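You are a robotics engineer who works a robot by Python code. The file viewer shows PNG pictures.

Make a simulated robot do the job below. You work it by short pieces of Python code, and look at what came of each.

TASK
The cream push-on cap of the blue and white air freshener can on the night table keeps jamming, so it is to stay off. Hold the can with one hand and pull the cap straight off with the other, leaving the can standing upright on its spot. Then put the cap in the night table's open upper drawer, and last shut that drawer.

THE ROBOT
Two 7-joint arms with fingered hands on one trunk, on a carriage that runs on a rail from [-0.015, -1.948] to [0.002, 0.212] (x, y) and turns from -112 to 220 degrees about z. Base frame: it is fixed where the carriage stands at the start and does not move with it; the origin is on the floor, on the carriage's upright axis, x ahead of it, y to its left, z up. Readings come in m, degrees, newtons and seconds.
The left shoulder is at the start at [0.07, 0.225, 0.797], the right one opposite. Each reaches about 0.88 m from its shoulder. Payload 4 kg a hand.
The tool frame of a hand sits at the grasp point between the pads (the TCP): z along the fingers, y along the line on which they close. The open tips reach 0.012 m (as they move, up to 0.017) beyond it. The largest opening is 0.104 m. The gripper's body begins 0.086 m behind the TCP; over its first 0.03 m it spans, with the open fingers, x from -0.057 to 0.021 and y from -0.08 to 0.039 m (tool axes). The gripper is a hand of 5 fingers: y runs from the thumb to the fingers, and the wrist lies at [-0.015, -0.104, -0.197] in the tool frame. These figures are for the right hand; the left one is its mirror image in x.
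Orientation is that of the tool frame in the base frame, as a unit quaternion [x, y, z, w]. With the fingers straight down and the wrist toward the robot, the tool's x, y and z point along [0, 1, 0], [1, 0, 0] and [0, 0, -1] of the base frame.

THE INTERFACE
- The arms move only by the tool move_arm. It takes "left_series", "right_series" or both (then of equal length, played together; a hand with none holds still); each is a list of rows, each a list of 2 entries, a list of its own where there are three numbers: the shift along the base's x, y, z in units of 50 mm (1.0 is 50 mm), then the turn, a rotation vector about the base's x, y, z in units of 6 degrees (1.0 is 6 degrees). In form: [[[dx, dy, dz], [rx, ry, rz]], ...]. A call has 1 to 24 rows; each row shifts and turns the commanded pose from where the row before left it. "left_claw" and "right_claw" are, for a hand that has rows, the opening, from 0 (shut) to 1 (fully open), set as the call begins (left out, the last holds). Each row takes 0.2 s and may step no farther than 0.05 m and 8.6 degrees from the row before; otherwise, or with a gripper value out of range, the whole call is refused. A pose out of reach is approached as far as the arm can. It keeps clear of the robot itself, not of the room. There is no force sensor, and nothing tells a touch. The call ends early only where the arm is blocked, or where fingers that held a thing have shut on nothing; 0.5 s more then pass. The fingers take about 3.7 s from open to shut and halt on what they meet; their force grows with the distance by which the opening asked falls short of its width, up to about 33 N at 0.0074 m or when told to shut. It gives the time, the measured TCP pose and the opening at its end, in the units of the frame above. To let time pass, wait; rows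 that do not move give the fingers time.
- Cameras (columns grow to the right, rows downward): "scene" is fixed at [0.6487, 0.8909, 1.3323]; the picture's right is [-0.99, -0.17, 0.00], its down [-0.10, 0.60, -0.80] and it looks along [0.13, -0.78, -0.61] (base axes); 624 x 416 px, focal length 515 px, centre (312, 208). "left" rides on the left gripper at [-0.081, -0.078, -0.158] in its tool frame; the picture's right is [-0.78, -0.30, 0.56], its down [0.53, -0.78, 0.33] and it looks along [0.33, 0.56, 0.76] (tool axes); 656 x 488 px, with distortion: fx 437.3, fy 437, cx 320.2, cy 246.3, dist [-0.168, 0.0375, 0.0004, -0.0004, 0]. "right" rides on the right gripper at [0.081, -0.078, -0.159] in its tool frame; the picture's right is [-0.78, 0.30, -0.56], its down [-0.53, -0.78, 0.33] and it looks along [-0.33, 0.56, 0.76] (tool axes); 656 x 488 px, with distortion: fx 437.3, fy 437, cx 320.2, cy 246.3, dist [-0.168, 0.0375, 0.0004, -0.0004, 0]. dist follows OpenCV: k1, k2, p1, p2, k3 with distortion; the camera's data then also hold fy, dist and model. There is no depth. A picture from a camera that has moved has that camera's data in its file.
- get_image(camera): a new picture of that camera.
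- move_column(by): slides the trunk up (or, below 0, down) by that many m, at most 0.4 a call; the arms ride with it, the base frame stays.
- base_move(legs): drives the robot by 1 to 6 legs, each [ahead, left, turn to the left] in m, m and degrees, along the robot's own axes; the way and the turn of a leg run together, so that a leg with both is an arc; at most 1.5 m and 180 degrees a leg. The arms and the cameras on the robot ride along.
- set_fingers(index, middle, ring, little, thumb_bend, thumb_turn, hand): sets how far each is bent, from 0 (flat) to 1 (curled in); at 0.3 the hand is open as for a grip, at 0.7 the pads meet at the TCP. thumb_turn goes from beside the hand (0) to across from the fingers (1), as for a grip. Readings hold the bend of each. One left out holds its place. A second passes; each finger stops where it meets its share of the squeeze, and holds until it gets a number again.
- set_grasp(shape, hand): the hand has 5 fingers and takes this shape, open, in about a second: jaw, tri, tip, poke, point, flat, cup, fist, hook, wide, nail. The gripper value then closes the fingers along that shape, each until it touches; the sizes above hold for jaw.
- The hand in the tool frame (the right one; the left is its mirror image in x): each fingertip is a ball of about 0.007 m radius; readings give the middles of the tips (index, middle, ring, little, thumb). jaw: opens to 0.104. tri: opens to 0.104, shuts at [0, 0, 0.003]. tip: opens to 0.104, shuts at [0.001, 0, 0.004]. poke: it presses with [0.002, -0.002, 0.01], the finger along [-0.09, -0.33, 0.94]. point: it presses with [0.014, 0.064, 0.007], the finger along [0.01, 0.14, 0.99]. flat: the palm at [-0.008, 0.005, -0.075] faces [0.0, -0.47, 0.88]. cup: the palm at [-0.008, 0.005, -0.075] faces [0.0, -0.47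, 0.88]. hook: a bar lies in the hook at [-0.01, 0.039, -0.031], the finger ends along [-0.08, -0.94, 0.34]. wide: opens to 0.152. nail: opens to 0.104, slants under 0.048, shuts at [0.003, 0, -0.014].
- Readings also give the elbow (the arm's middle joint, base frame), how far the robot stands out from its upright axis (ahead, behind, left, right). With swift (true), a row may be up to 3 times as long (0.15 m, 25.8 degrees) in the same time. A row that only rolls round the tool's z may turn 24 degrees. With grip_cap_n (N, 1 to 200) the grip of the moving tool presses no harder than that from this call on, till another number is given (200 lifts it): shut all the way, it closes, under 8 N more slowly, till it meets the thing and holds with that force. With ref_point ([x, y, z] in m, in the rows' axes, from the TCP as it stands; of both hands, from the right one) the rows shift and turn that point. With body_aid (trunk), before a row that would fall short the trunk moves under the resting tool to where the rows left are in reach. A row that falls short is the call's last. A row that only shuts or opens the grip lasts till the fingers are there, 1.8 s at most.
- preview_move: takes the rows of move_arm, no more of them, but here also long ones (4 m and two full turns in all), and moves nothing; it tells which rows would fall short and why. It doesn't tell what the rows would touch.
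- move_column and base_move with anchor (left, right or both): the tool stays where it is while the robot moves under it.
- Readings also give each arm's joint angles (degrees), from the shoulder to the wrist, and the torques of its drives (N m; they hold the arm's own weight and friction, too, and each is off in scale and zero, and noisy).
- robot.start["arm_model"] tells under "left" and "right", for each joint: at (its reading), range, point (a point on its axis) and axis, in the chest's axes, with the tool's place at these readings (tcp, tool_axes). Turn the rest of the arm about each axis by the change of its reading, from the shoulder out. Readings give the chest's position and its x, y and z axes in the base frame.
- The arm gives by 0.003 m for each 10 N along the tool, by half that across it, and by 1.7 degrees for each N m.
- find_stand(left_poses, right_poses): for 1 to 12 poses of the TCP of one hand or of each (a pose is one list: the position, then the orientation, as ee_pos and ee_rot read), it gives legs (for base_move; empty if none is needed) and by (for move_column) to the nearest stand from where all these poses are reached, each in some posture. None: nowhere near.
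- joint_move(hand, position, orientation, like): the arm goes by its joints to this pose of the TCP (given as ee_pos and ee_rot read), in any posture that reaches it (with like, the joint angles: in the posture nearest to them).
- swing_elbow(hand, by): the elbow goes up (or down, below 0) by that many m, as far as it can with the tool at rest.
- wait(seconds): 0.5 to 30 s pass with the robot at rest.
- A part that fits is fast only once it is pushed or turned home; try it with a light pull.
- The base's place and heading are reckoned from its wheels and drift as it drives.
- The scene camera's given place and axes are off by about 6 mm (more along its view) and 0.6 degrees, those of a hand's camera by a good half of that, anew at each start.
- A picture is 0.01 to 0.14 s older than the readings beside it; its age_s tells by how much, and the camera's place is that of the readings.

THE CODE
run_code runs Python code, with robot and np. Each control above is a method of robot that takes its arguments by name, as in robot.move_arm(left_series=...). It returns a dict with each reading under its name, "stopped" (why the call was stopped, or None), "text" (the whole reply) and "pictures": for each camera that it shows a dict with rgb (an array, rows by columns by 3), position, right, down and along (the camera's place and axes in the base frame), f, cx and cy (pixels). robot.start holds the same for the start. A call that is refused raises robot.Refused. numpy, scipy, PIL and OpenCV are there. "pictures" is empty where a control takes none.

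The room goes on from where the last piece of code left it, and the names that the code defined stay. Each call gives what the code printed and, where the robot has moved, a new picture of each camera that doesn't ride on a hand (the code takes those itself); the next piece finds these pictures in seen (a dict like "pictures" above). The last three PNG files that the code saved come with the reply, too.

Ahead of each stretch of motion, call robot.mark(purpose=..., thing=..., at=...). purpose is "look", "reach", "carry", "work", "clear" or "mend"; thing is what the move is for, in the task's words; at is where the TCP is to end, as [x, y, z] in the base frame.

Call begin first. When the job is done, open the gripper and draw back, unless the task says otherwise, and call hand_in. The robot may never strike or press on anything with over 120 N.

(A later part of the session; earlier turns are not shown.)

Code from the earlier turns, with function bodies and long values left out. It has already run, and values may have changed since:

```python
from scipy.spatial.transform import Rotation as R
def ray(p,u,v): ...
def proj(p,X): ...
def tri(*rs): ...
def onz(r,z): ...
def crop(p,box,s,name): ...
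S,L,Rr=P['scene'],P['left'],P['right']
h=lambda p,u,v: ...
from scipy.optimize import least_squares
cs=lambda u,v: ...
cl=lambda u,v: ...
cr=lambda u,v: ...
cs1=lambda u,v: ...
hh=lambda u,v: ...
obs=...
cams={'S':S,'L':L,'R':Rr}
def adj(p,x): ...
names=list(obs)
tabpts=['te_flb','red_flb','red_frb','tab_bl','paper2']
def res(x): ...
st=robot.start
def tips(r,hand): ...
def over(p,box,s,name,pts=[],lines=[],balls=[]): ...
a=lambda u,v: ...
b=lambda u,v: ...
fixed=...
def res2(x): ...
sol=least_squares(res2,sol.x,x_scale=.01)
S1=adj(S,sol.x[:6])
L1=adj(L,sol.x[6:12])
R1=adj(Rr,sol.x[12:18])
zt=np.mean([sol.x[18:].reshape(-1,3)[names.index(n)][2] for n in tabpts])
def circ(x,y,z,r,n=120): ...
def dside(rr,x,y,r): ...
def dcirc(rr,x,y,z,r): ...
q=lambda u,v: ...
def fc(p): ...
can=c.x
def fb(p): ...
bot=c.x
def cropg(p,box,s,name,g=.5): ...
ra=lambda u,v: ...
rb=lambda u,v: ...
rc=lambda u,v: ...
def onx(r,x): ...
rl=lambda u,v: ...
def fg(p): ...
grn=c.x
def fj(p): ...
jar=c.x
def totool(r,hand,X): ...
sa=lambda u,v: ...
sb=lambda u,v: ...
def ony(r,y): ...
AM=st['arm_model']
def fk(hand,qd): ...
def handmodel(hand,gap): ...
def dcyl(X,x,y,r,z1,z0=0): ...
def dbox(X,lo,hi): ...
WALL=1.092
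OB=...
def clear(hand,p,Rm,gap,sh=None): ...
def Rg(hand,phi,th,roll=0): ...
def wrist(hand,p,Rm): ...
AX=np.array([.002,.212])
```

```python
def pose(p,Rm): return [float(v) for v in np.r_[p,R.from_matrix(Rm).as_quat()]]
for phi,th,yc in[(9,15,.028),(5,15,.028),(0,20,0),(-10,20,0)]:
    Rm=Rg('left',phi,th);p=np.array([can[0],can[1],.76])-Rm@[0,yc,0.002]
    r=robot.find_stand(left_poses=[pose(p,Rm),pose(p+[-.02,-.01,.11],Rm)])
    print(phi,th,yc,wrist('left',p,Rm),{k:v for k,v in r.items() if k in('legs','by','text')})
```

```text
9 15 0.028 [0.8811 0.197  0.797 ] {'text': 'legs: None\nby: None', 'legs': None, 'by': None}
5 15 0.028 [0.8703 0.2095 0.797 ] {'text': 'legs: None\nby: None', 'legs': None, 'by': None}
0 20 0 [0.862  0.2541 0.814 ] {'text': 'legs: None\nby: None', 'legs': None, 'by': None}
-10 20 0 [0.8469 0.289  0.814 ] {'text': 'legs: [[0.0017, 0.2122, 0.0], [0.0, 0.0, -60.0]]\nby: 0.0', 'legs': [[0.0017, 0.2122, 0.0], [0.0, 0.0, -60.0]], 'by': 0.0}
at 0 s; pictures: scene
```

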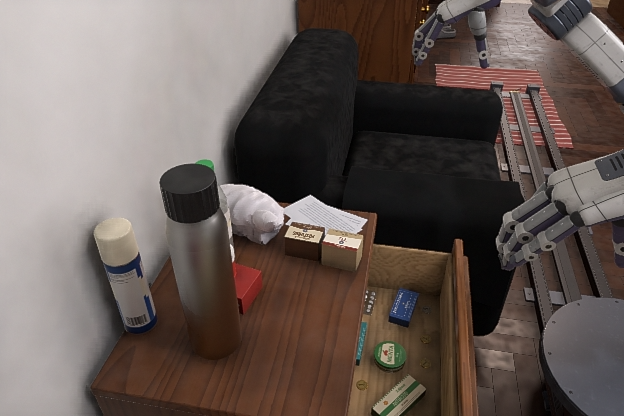

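```python
def cur(r,hand): return np.array(r[hand+'_ee_pos']),R.from_quat(r[hand+'_ee_rot']).as_matrix()
def rows_between(p0,R0,p1,R1,n):
    dv=(np.array(p1)-p0)/n/.05;rv=R.from_matrix(R1@R0.T).as_rotvec(degrees=True)/n/6
    return [[dv.tolist(),rv.tolist()] for _ in range(n)]
Rz=lambda a:R.from_euler('z',a,degrees=True).as_matrix()
p0,R0=cur(st,'left')
for hd in(-60,-70):
  for phi,th,yc in[(9,15,.028),(-10,20,0)]:
    Rm=Rg('left',phi,th);p=np.array([can[0],can[1],.76])-Rm@[0,yc,0.002]
    T=lambda X:Rz(-hd)@(np.array(X)-[.002,.212,0])
    Rc=Rz(-hd)@Rm;pre=p+[-.2,-.03,.1];mid=p+[-.06,0,0]
    rows=rows_between(p0,R0,T(pre),Rc,6)+rows_between(T(pre),Rc,T(mid),Rc,2)+rows_between(T(mid),Rc,T(p+[.02,0,0]),Rc,16)
    r=robot.preview_move(left_series=rows);print(hd,phi,r['text'])
```

```text
-60 9 left hand would fall short: row 23, 24 (row 23: joint 4 at its end (1 is at the shoulder); short by 0.006 m and 0.0 degrees; no clear posture reaches the last pose from here; with body_aid the robot looks for a place from which the rows are in reach)
left fingertips at the last pose, as now bent (base frame): [[0.383, 1.014, 0.766], [0.381, 1.012, 0.749], [0.377, 1.004, 0.734], [0.372, 0.982, 0.724], [0.491, 0.97, 0.76]]
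-60 -10 every row is in reach
left fingertips at the last pose, as now bent (base frame): [[0.367, 1.041, 0.766], [0.363, 1.038, 0.749], [0.356, 1.031, 0.735], [0.344, 1.011, 0.727], [0.455, 0.963, 0.76]]
-70 9 every row is in reach
left fingertips at the last pose, as now bent (base frame): [[0.2, 1.066, 0.766], [0.199, 1.063, 0.749], [0.196, 1.055, 0.734], [0.195, 1.033, 0.724], [0.315, 1.041, 0.761]]
-70 -10 every row is in reach
left fingertips at the last pose, as now bent (base frame): [[0.181, 1.089, 0.766], [0.177, 1.086, 0.749], [0.172, 1.078, 0.735], [0.163, 1.056, 0.727], [0.28, 1.028, 0.76]]
at 0 s; pictures: scene
```

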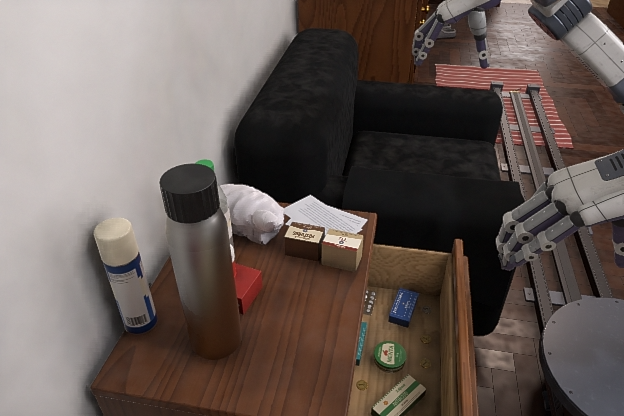

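```python
def show(r):
    for k in('stopped','time','left_ee_pos','left_ee_rot','left_finger_gap','left_joint angles','left_elbow','right_ee_pos','right_ee_rot','right_finger_gap','right_joint angles','right_elbow','robot x, y, heading','chest position'): print(k,r.get(k))
robot.mark(purpose='reach',thing='air freshener can',at=[1.056,0.332,0.76])
r=robot.move_column(by=0.17)
r=robot.base_move(legs=[[-0.118,0.171,-70]]);show(r);last=r
print(r['text'][:300])
```

```text
stopped None
time 6.2
left_ee_pos [0.582, -0.0732, 1.1266]
left_ee_rot [0.984, 0.18, 0.0, 0.0]
left_finger_gap 0.1036
left_joint angles [2.2, 122.5, 28.8, 85.6, 117.2, -82.4, 11.2]
left_elbow [0.502, 0.3004, 1.1572]
right_ee_pos [0.152, -0.3465, 1.1384]
right_ee_rot [0.984, 0.181, 0.0, 0.0]
right_finger_gap 0.1037
right_joint angles [126.5, 17.5, -78.2, 72.2, -94.0, 101.0, -125.7]
right_elbow [-0.1692, -0.2267, 1.1671]
robot x, y, heading [0.0028, 0.1944, -69.3]
chest position [0.003, 0.1953, 0.9678]
time: 6.2
left_ee_pos: [0.582, -0.0732, 1.1266]
left_ee_rot: [0.984, 0.18, 0.0, 0.0]
left_finger_gap: 0.1036
left_shape: jaw
left_bend: [0.3, 0.3, 0.3, 0.3, 0.3, 0.97]
left_fingertips: [[-0.0061, 0.0578, 0.0036], [0.0117, 0.0591, 0.0047], [0.0285, 0.0605, -0.0001], [0.0437, 0.0568, -0.0188], [0.0002
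at 6 s; pictures: scene
```

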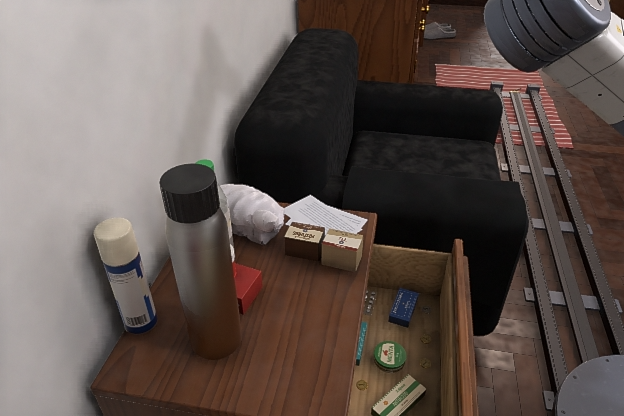

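```python
from scipy.spatial.transform import Slerp
from scipy.interpolate import PchipInterpolator, CubicSpline
def path(wps,vmax=.04,wmax=7.5,n=None,ease=True):
    Ps=np.array([w[0] for w in wps]);Rs=R.from_matrix([w[1] for w in wps])
    seg=[max(np.linalg.norm(Ps[i+1]-Ps[i])/vmax,np.degrees((Rs[i+1]*Rs[i].inv()).magnitude())/wmax,1e-3) for i in range(len(wps)-1)]
    s=np.r_[0,np.cumsum(seg)]
    f=PchipInterpolator(s,Ps) if len(wps)>2 else (lambda t:Ps[0]+np.outer(t/s[-1],Ps[1]-Ps[0]))
    sl=Slerp(s,Rs)
    tt=np.linspace(0,s[-1],400);pp=f(tt);rr=sl(tt)
    c=np.r_[0,np.cumsum(np.maximum(np.linalg.norm(np.diff(pp,axis=0),axis=1)/vmax,np.degrees((rr[1:]*rr[:-1].inv()).magnitude())/wmax)+1e-9)]
    if n is None:n=int(np.ceil(c[-1]+(1 if ease else 0)))
    w=np.ones(n)
    if ease and n>2:w[0]=w[-1]=.5
    t=np.interp(np.r_[0,np.cumsum(w)]/w.sum()*c[-1],c,tt)
    return list(zip(f(t),sl(np.clip(t,0,s[-1])).as_matrix()))
def torows(pl):
    return [[((b_[0]-a_[0])/.05).tolist(),(R.from_matrix(b_[1]@a_[1].T).as_rotvec(degrees=True)/6).tolist()] for a_,b_ in zip(pl[:-1],pl[1:])]
def pathclear(hand,pl,gap=.104):
    o={}
    for p,Rm in pl:
        for k,v in clear(hand,p,Rm,gap).items():
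            if k not in o or v[0]<o[k][0]:o[k]=v
    return o
p0,R0=cur(last,'left')
Rl=Rg('left',15,15);pl_=np.array([.80,.20,.90])
w0=wrist('left',p0,R0);w1=wrist('left',pl_,Rl);print(w0,w1)
sl=Slerp([0,1],R.from_matrix([R0,Rl]))
wps=[]
for t in np.linspace(0,1,7):
    Rm=sl(t).as_matrix();w=w0+(w1-w0)*t+np.array([.03,0,0])*np.sin(np.pi*t);wps.append((w-wrist('left',np.zeros(3),Rm),Rm))
pl=path(wps,wmax=8.3);print(len(pl)-1,pathclear('left',pl));print(np.array([a_[0] for a_ in pl]))
print(robot.preview_move(left_series=torows(pl))['text'])
```

```text
[0.5592 0.0294 1.3236] [0.6394 0.0493 0.9365]
23 {'steel': (0.117, 0), 'jar': (0.191, 0), 'green': (0.141, 1), 'wall': (0.187, 0), 'bunny': (0.149, 1), 'table': (0.231, 0), 'boxes': (0.185, 0)}
[[ 0.582  -0.0732  1.1266]
 [ 0.5951 -0.0794  1.1228]
 [ 0.6211 -0.0898  1.1158]
 [ 0.6468 -0.097   1.1094]
 [ 0.6721 -0.1001  1.104 ]
 [ 0.6976 -0.0992  1.0995]
 [ 0.7232 -0.096   1.0959]
 [ 0.7477 -0.091   1.0923]
 [ 0.7696 -0.0851  1.0883]
 [ 0.7904 -0.0747  1.0841]
 [ 0.8098 -0.0597  1.0796]
 [ 0.8258 -0.0425  1.0745]
 [ 0.8374 -0.0248  1.0682]
 [ 0.8479 -0.0044  1.0603]
 [ 0.8562  0.0179  1.051 ]
 [ 0.8602  0.0406  1.0404]
 [ 0.8594  0.0634  1.0281]
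 [ 0.8563  0.0872  1.0134]
 [ 0.8518  0.1108  0.9968]
 [ 0.8463  0.1327  0.9789]
 [ 0.8374  0.1531  0.959 ]
 [ 0.8245  0.1727  0.9369]
 [ 0.8086  0.1912  0.9127]
 [ 0.8     0.2     0.9   ]]
every row is in reach
left fingertips at the last pose, as now bent (base frame): [[0.789, 0.257, 0.904], [0.786, 0.258, 0.887], [0.777, 0.256, 0.872], [0.757, 0.248, 0.862], [0.817, 0.144, 0.898]]
at 6 s; pictures: scene
```

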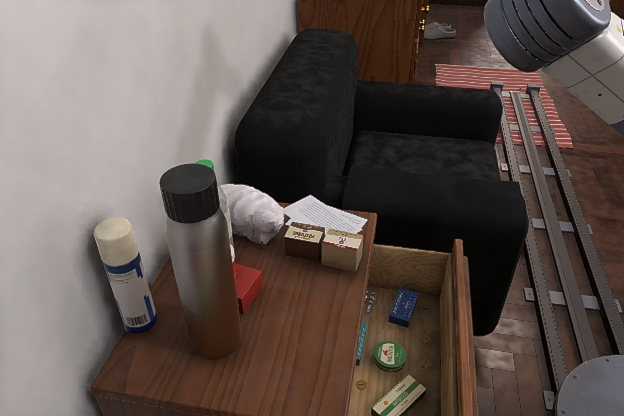

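```python
pl_=np.array([.87,.21,.91]);w1=wrist('left',pl_,Rl)
wps=[]
for t in np.linspace(0,1,7):
    Rm=sl(t).as_matrix();w=w0+(w1-w0)*t;pp=w-wrist('left',np.zeros(3),Rm);wps.append((.6*pp+.4*(p0+(pl_-p0)*t),Rm))
pl=path(wps,wmax=8.3);print(len(pl)-1,pathclear('left',pl))
pv=robot.preview_move(left_series=torows(pl))['text'];print(pv)
def snap(c,name=None,s=2,g=.8):
    p=robot.get_image(camera=c)['pictures'][c]
    if name: cropg(p,(0,0,p['rgb'].shape[1],p['rgb'].shape[0]),s,name,g)
    return p
if pv.startswith('every'):
    last=robot.move_arm(left_series=torows(pl));show(last)
    Lb=snap('left','a.png');Sb=snap('scene','b.png')
```

```text
23 {'steel': (0.07, 0), 'jar': (0.163, 0), 'green': (0.085, 1), 'wall': (0.194, 1), 'bunny': (0.156, 0), 'table': (0.241, 0), 'boxes': (0.197, 0)}
every row is in reach
left fingertips at the last pose, as now bent (base frame): [[0.859, 0.267, 0.914], [0.855, 0.268, 0.897], [0.847, 0.266, 0.882], [0.827, 0.258, 0.873], [0.887, 0.154, 0.909]]
stopped None
time 11.7
left_ee_pos [0.8695, 0.2114, 0.9085]
left_ee_rot [-0.103, 0.787, 0.079, 0.603]
left_finger_gap 0.1037
left_joint angles [19.8, 44.0, 34.1, 90.1, -53.5, -97.8, 131.0]
left_elbow [0.4993, 0.2085, 0.7482]
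right_ee_pos [0.1522, -0.3465, 1.1384]
right_ee_rot [0.984, 0.181, 0.0, 0.0]
right_finger_gap 0.1037
right_joint angles [126.5, 17.5, -78.2, 72.3, -94.0, 100.9, -125.7]
right_elbow [-0.1692, -0.2267, 1.1671]
robot x, y, heading [0.0028, 0.1945, -69.3]
chest position [0.0032, 0.1953, 0.9679]
at 12 s; pictures: scene, a.png, b.png
```

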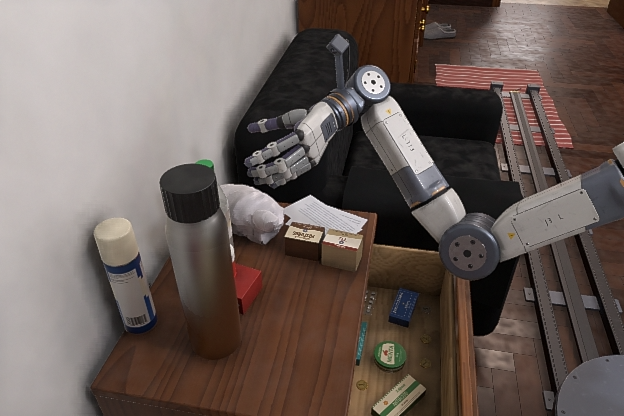

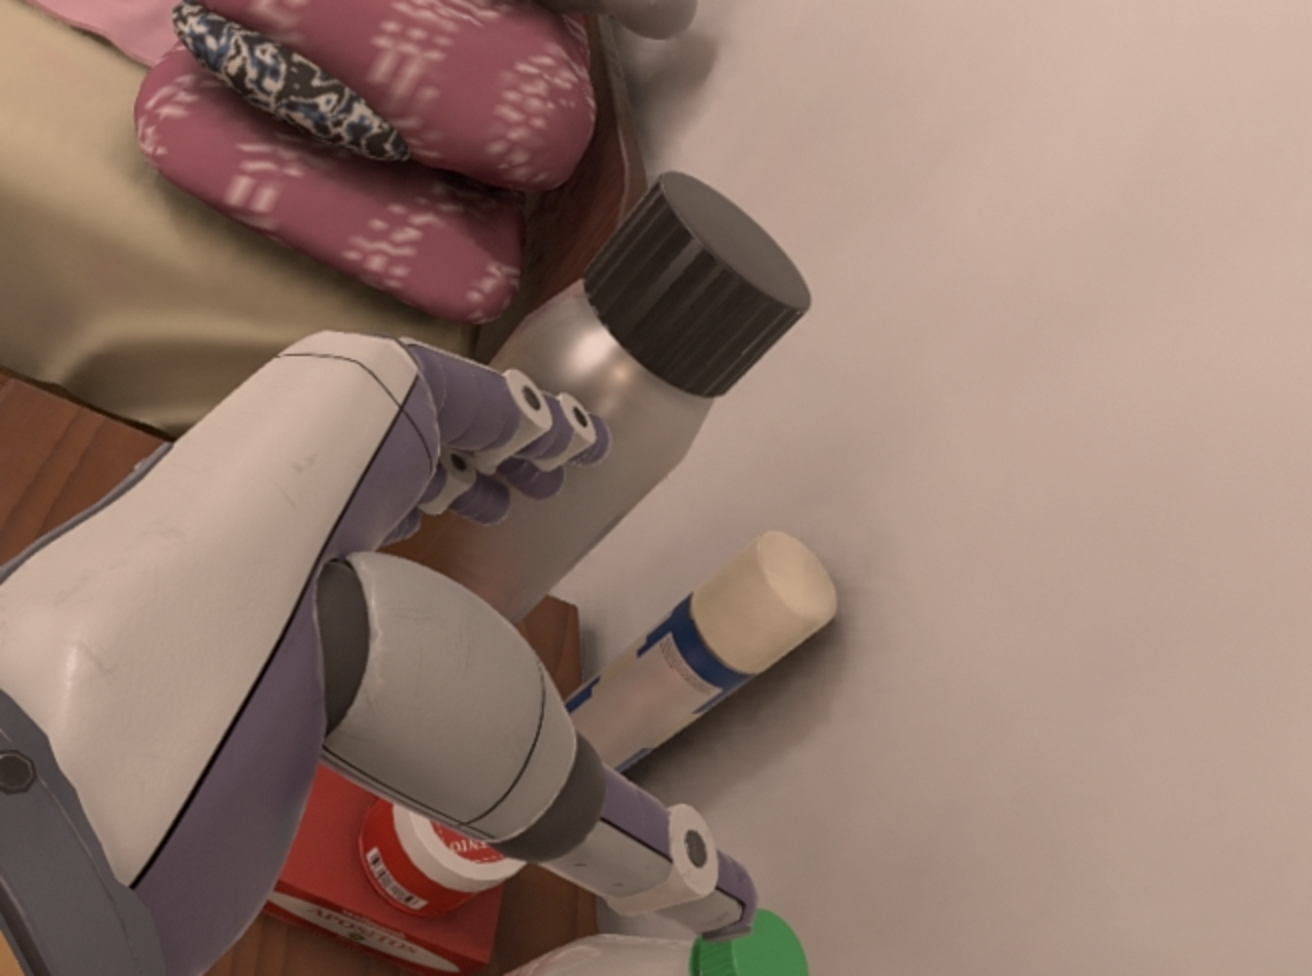

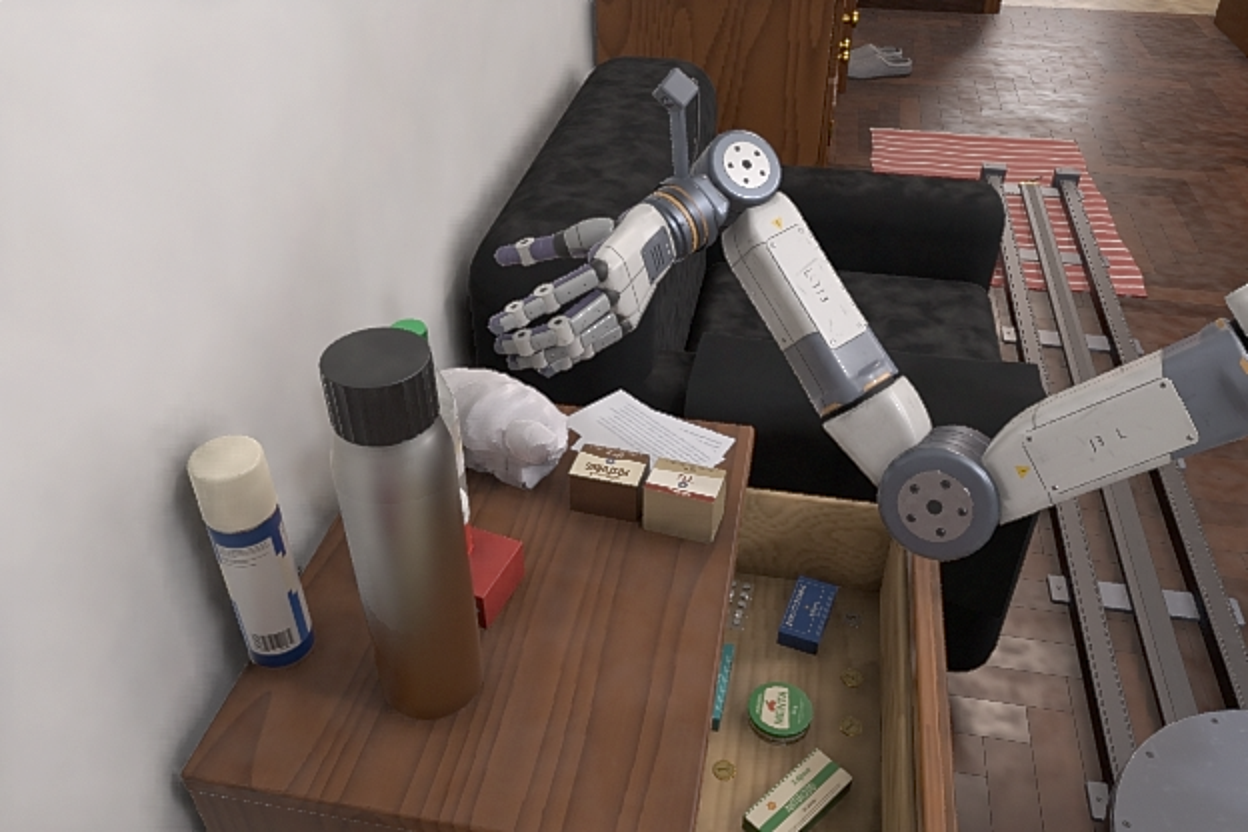

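```python
def camM(p): return np.array([p['right'],p['down'],p['along']]).T
def mkfix(p,p1):
    M=camM(p);dR=M.T@camM(p1);dt=M.T@(p1['position']-p['position'])
    def fix(c):
        M=camM(c);o=dict(c);o['position']=c['position']+M@dt;N=M@dR;o['right'],o['down'],o['along']=N.T;return o
    return fix
fixL=mkfix(L,L1);fixR=mkfix(Rr,R1)
def fixS(c):
    o=dict(S1);o['rgb']=c['rgb'];return o
def objl(can=can,bot=bot): return [circ(*can[:2],zt,can[2]),circ(*can[:2],can[3],can[5]),circ(*can[:2],can[4],can[5]),circ(*bot[:2],.86,bot[2]),circ(*bot[:2],bot[3],bot[5]),circ(*bot[:2],bot[4],bot[5]),circ(*jar[:2],.718,.031),circ(*jar[:2],.664,.03),circ(*grn[:2],.842,.015)]
over(fixL(Lb),(120,70,440,488),3,'a.png',lines=objl(),pts=[[1.0745,.4949,.6226]])
def armpts(r,hand):
    p,t,Rm,ax=fk(hand,r[hand+'_joint angles']);C=np.array(r['chest axes']).T;c=np.array(r['chest position'])
    return p@C.T+c,C@t+c,ax@C.T
ap,t_,ax=armpts(last,'left');print(ap,t_,ax[5])
pc,Rc=cur(last,'left');B=handmodel('left',.104)
over(fixS(Sb),(230,20,420,200),6,'b.png',balls=[(pc+Rc@b_[:3],b_[3]) for b_ in B[::3]],pts=list(tips(last,'left'))+[wrist('left',pc,Rc)+ax[5]*k for k in(-.04,0,.04)]+[fixL(Lb)['position']])
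crop(Sb,(230,20,420,200),6,'c.png')
```

```text
[[0.173  0.1848 0.9679]
 [0.2384 0.2097 0.9679]
 [0.3134 0.2116 0.8989]
 [0.5007 0.2067 0.7508]
 [0.5776 0.1598 0.8037]
 [0.7093 0.0592 0.9446]
 [0.7418 0.1021 0.9333]] [0.8704 0.21   0.9081] [ 0.4136 -0.5132 -0.752 ]
at 12 s; pictures: a.png, b.png, c.png
```

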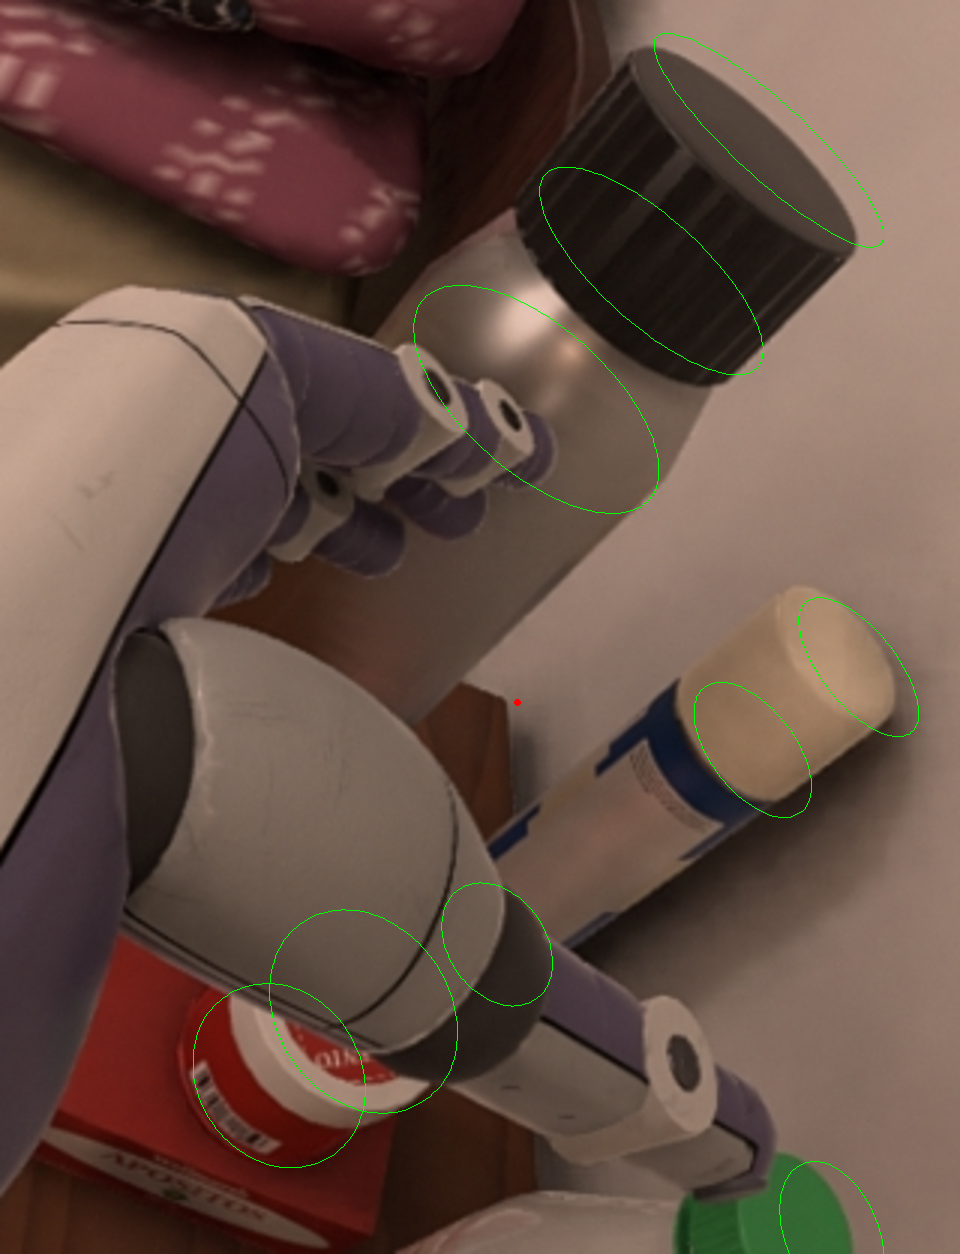

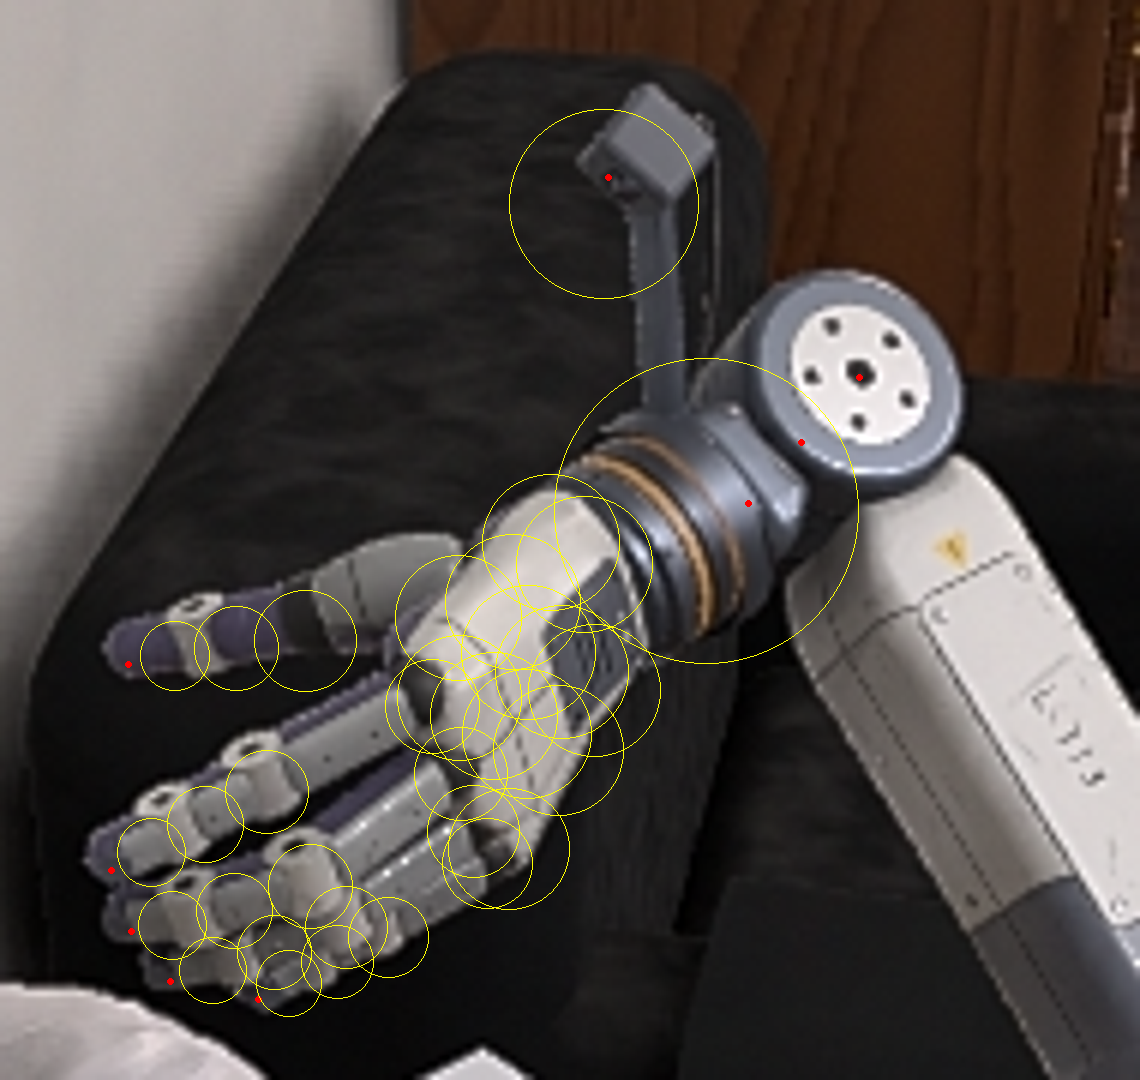

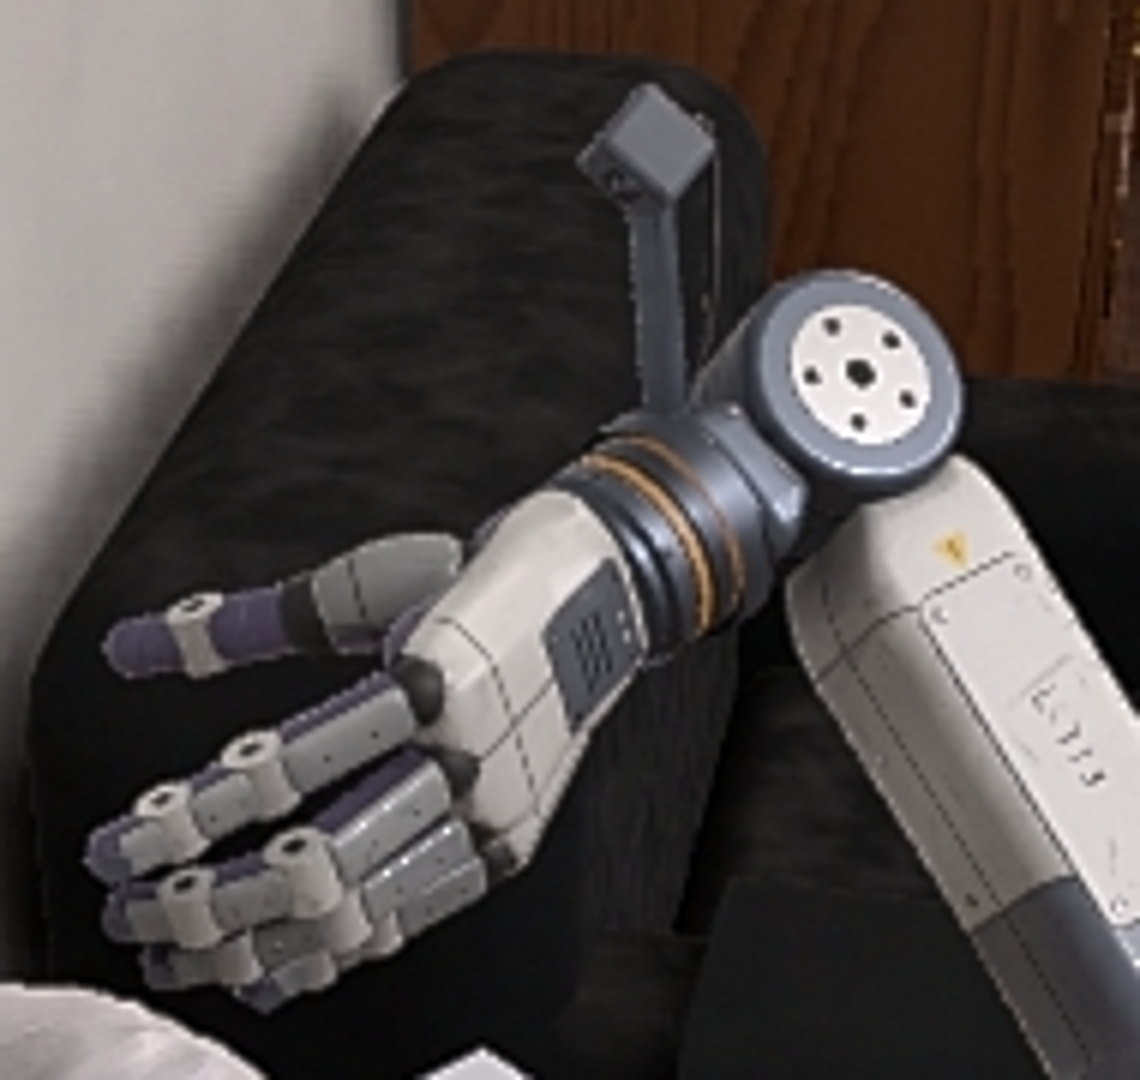

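```python
cropg(Lb,(230,70,430,320),5,'a.png',.7)
cropg(Lb,(250,250,430,400),7,'b.png',.7)
cropg(Lb,(120,370,420,488),4,'c.png',.7)
```

```text
at 12 s; pictures: a.png, b.png, c.png
```

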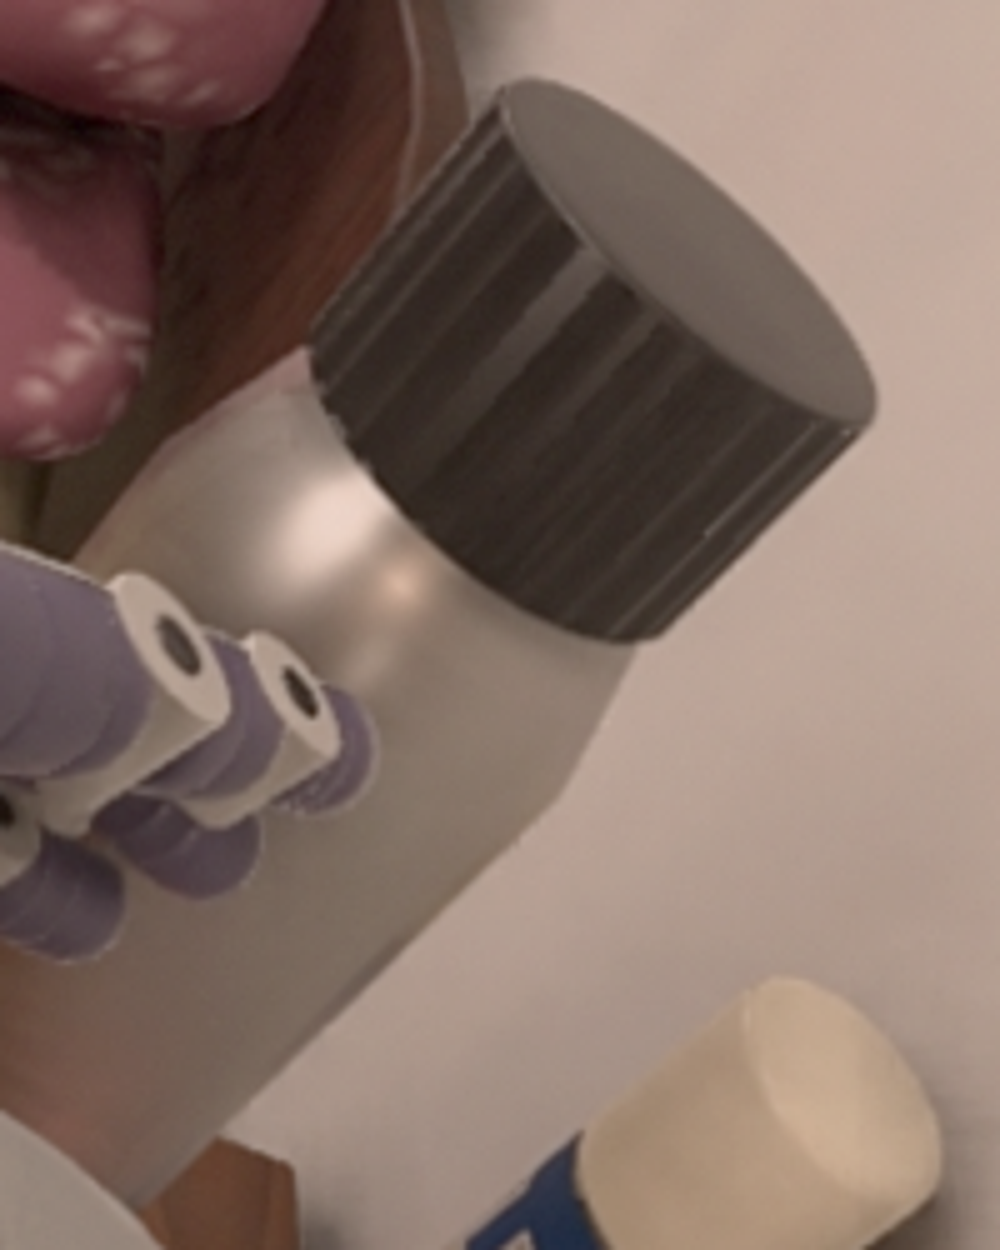

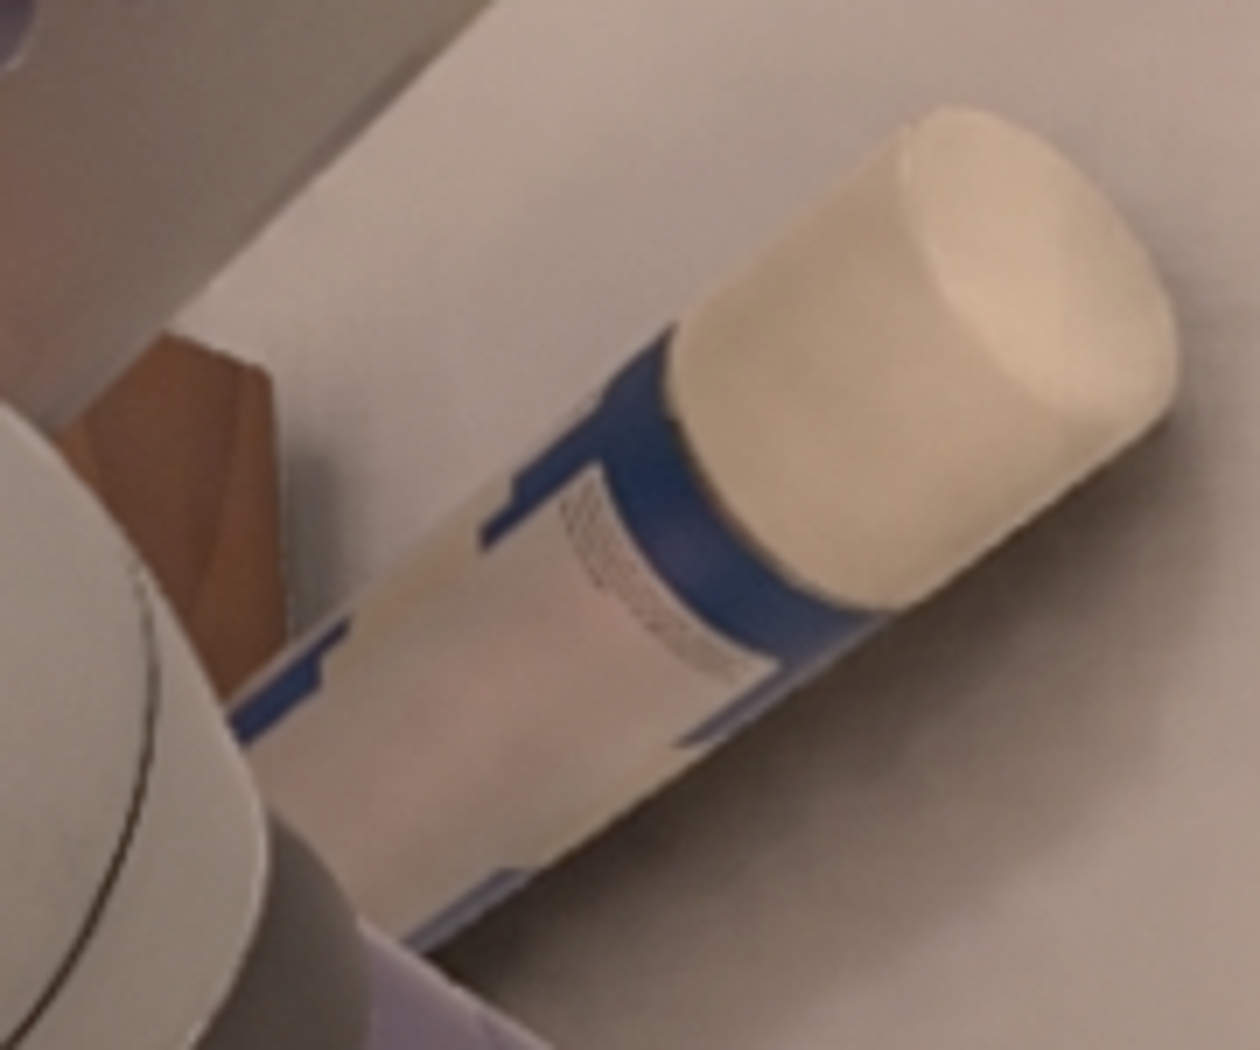

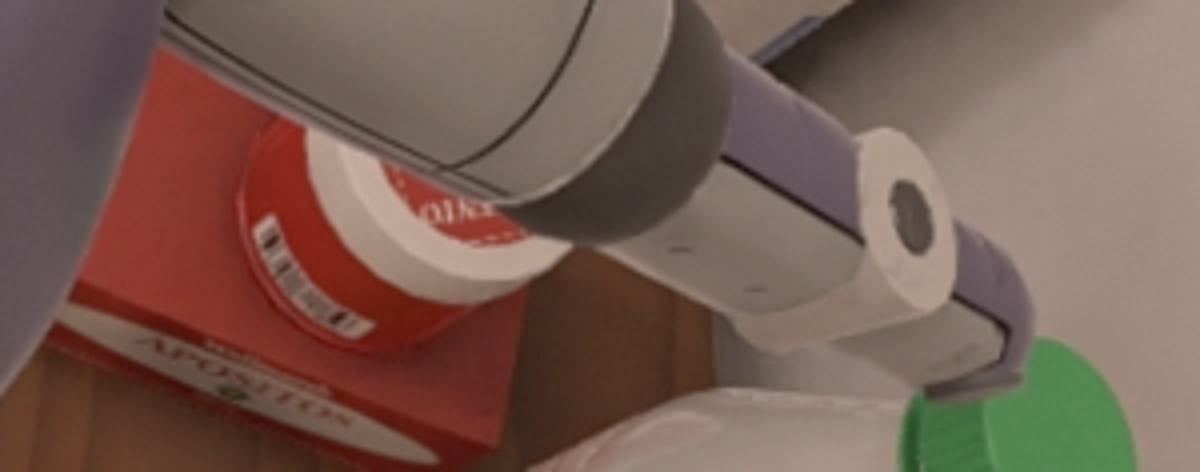

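```python
A_=lambda u,v:(230+u/5-.5,70+v/5-.5);B_=lambda u,v:(250+u/7-.5,250+v/7-.5);C_=lambda u,v:(120+u/4-.5,370+v/4-.5)
SB=lambda u,v:(230+u/6-.5,20+v/6-.5);RC=lambda u,v:(u/4-.5,v/4-.5);RL=lambda u,v:(240+u/5-.5,v/5-.5)
obs2={k:dict(v) for k,v in obs.items()}
obs2['tab_bl']['B']=B_(272,372)
obs2['red_brt']={'R':RC(550,42),'B':C_(500,447)}
obs2['red_dot']={'R':RC(413,152),'B':C_(232,393)}
obs2['lab1']={'S':cs1(328,642),'B':B_(598,461)}
obs2['lab2']={'S':cs1(344,689),'B':B_(483,553)}
obs2['lab3']={'S':cs1(369,786),'B':B_(323,686)}
names2=list(obs2)
tlb=tips(last,'left');pcb,Rcb=cur(last,'left')
# hand marks (tool frame unknown but mirrored): iDIP,iPIP,tIP
marks0=np.array([[.0147,.0518,-.014],[.0167,.0429,-.0378],[.0106,-.0543,-.02]])
mS=[(400+22.8-.5,55.7-.5),(400+29.4-.5,43.2-.5),(400+83.6-.5,54.9-.5)];mR=[b(452,148),b(551,108),b(186,1090)];mL=[a(358,153),a(262,115),a(592,1016)];mSb=[SB(162,801),SB(250,750),SB(197,606)]
def drift(x):
    Rd=Rz(np.degrees(x[2]));c=np.array([0,.195,0]);return Rd,c-Rd@c+np.r_[x[:2],0]
def mv(p,Rd,t):
    o=dict(p);o['position']=Rd@p['position']+t
    for k in('right','down','along'):o[k]=Rd@p[k]
    return o
pR0,RR0=cur(st,'right');pL0,RL0=cur(st,'left')
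def unpack(x):
    cc={c:adj(cams[c],x[6*i:6*i+6]) for i,c in enumerate('SLR')}
    Rd,t=drift(x[18:21]);cc['B']=mv(adj(mkfix(L,cc['L'])(Lb),x[21:27]),Rd,t)
    return cc,Rd,t,x[27:33],x[33:39],x[39:44],x[44:49],x[49:58].reshape(3,3),x[58:].reshape(-1,3)
def res3(x):
    cc,Rd,t,cn,bo,gr,ja,mk,X=unpack(x);r=[]
    for n,Xi in zip(names2,X):
        for c,uv in obs2[n].items(): r+=list((proj(cc[c],Xi)[0]-uv)/0.5)
    for i,s in enumerate([1,.6,.6]):
        r+=list(x[6*i:6*i+3]/(.005*s))+list(x[6*i+3:6*i+6]/(np.radians(.45)*s))
    r+=list(x[18:21]/[.002,.004,.01])+list(x[21:27]/[.0007,.0007,.0007,.002,.002,.002])
    z=np.array([X[names2.index(n)][2] for n in tabpts]);z0=z.mean(); r+=list((z-z0)/.001)
    for c,Xf,uv,s in fixed:r+=list((proj(cc[c],Xf)[0]-uv)/s)
    for Xf,uv in[(tlb[4],SB(130,648)),(tlb[0],SB(110,856)),(tlb[1],SB(128,917)),(tlb[2],SB(166,966))]: r+=list((proj(cc['S'],Rd@Xf+t)[0]-uv)/1.)
    for i in range(3):
        Xr=pR0+RR0@mk[i];ml=mk[i]*[-1,1,1]
        r+=list((proj(cc['S'],Xr)[0]-mS[i])/.7)+list((proj(cc['R'],Xr)[0]-mR[i])/2)+list((proj(cc['L'],pL0+RL0@ml)[0]-mL[i])/2)+list((proj(cc['S'],Rd@(pcb+Rcb@ml)+t)[0]-mSb[i])/.7)
    Q=lambda uv:ray(cc['S'],*cs1(*uv));Bq=lambda f,uv:ray(cc['B'],*f(*uv));e=[]
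    xx,y,rr,z1,z2,rc_=cn
    e+=[dside(Q(uv),xx,y,rr) for uv in[(172,640),(215,765),(270,925),(350,580),(385,700),(432,880)]]+[dcirc(Q(uv),xx,y,z0,rr-.001) for uv in[(300,963),(335,970),(380,962),(420,935)]]+[dcirc(Q(uv),xx,y,z1,rc_) for uv in[(190,627),(230,634),(280,622),(325,592)]]+[dcirc(Q(uv),xx,y,z2,rc_-.0015) for uv in[(240,389),(180,400),(140,427),(290,400)]]+[dside(Q(uv),xx,y,rc_) for uv in[(122,480),(160,598),(312,440),(340,548)]]
    e+=[dside(Bq(B_,uv),xx,y,rr) for uv in[(640,352),(290,645),(430,952),(620,815),(860,637)]]+[dside(Bq(B_,uv),xx,y,rc_) for uv in[(720,285),(880,150),(930,592),(1140,440)]]+[dcirc(Bq(B_,uv),xx,y,z1,rc_) for uv in[(670,380),(715,490),(790,572),(860,606)]]+[dcirc(Bq(B_,uv),xx,y,z2,rc_-.0015) for uv in[(1000,117),(1095,190),(1165,295)]]
    xx,y,rr,z1,z2,rc_=bo
    e+=[dside(Q(uv),xx,y,rr) for uv in[(492,545),(550,780),(605,1010),(800,540),(830,790),(855,990)]]+[dcirc(Q(uv),xx,y,z1,rc_) for uv in[(520,402),(590,416),(680,395)]]+[dcirc(Q(uv),xx,y,z2,rc_-.001) for uv in[(600,118),(500,148),(449,210),(560,270),(670,248),(726,180)]]+[dside(ray(cc['L'],*hh(*uv)),xx,y,rr)/2 for uv in[(538,0),(700,186),(698,0),(800,138)]]
    e+=[dside(Bq(A_,uv),xx,y,rr) for uv in[(530,828),(235,1118),(90,540),(150,462)]]+[dside(Bq(A_,uv),xx,y,rc_) for uv in[(330,305),(480,120),(680,615),(840,458)]]+[dcirc(Bq(A_,uv),xx,y,z1,rc_) for uv in[(335,425),(440,552),(560,627)]]+[dcirc(Bq(A_,uv),xx,y,z2,rc_-.001) for uv in[(540,79),(700,170),(850,330),(600,262),(760,388)]]
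    xx,y,rr,z1,rc_=gr
    e+=[dside(ray(cc['R'],*RC(*uv)),xx,y,rr)/2 for uv in[(597,0),(545,150),(838,0),(722,230)]]+[dcirc(ray(cc['L'],*RL(*uv)),xx,y,z0,rr-.003)/3 for uv in[(1055,15),(1115,42),(1185,22)]]+[dside(Q(uv),xx,y,rr) for uv in[(800,370),(815,490)]]+[dside(Bq(C_,uv),xx,y,rr) for uv in[(550,457),(650,410)]]+[dcirc(Bq(C_,uv),xx,y,z1,rc_) for uv in[(1050,338),(1110,390),(1135,460),(990,440)]]+[dcirc(Q(uv),xx,y,z1,rc_) for uv in[(675,96),(632,112),(715,115)]]
    xx,y,rr,z1,rc_=ja;zb=X[names2.index('red_frt')][2]
    e+=[dcirc(ray(cc['R'],*RC(*uv)),xx,y,zb,rr)/2 for uv in[(283,20),(330,62),(400,76),(455,50)]]+[dcirc(Bq(C_,uv),xx,y,zb,rr)/2 for uv in[(237,210),(280,312),(370,355)]]+[dcirc(Bq(C_,uv),xx,y,z1,rc_)/2 for uv in[(345,180),(410,255),(490,280),(560,255)]]+[dcirc(ray(cc['L'],*RL(*uv)),xx,y,z1,rc_)/2 for uv in[(740,25),(800,68),(900,35)]]
    return np.r_[r,np.array(e)/.0006]
Xi=[sol.x[18:].reshape(-1,3)[names.index(n)] if n in names else tri(*[ray({'S':S1,'R':R1,'B':fixL(Lb)}[c],*uv) for c,uv in obs2[n].items()])[0] for n in names2]
x0=np.r_[sol.x[:18],np.zeros(9),can,bot,grn,.84,.016,jar,.718,.031,marks0.ravel(),np.ravel(Xi)]
s3=least_squares(res3,x0,x_scale=.01,max_nfev=15)
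cc,Rd,td,cn,bo,gr,ja,mk,X3=unpack(s3.x)
print(s3.cost,len(s3.fun),np.abs(s3.fun).max());print(s3.x[:18].reshape(3,6),s3.x[18:27]);print(cn,bo,gr,ja,mk,sep='\n')
print({n:X3[names2.index(n)] for n in tabpts+['coin1','coin5']})
for v in(cn,bo,gr,ja):print('now frame',Rd.T@(np.r_[v[:2],0]-td))
```

```text
106.9536470229379 335 3.5521278443502333
[[-0.0009  0.0062 -0.0055  0.0003 -0.0005  0.0095]
 [-0.0068 -0.007   0.0037  0.0001  0.0063 -0.0026]
 [ 0.0026 -0.0026 -0.0043 -0.002   0.0056  0.0016]] [ 0.0008  0.0013 -0.0017  0.0009  0.0005  0.0005 -0.001   0.0015 -0.0007]
[1.0514 0.3619 0.0277 0.7817 0.8335 0.0276]
[0.9088 0.3746 0.0421 0.9041 0.9501 0.0366]
[0.9753 0.1698 0.0343 0.8372 0.0159]
[0.9366 0.2649 0.0305 0.7156 0.0321]
[[ 0.0145  0.0523 -0.0131]
 [ 0.0166  0.0433 -0.037 ]
 [ 0.0108 -0.0539 -0.0208]]
{'te_flb': array([0.6941, 0.1708, 0.6221]), 'red_flb': array([0.8797, 0.3119, 0.6201]), 'red_frb': array([0.8638, 0.2408, 0.6212]), 'tab_bl': array([1.0733, 0.4955, 0.6179]), 'paper2': array([0.6868, 0.0024, 0.6209]), 'coin1': array([0.6588, 0.2957, 0.4404]), 'coin5': array([0.5352, 0.076 , 0.4387])}
now frame [1.0502 0.3623 0.    ]
now frame [0.9077 0.3748 0.    ]
now frame [0.9745 0.1701 0.    ]
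now frame [0.9356 0.2652 0.    ]
at 12 s; pictures: none, as the robot has not moved
```

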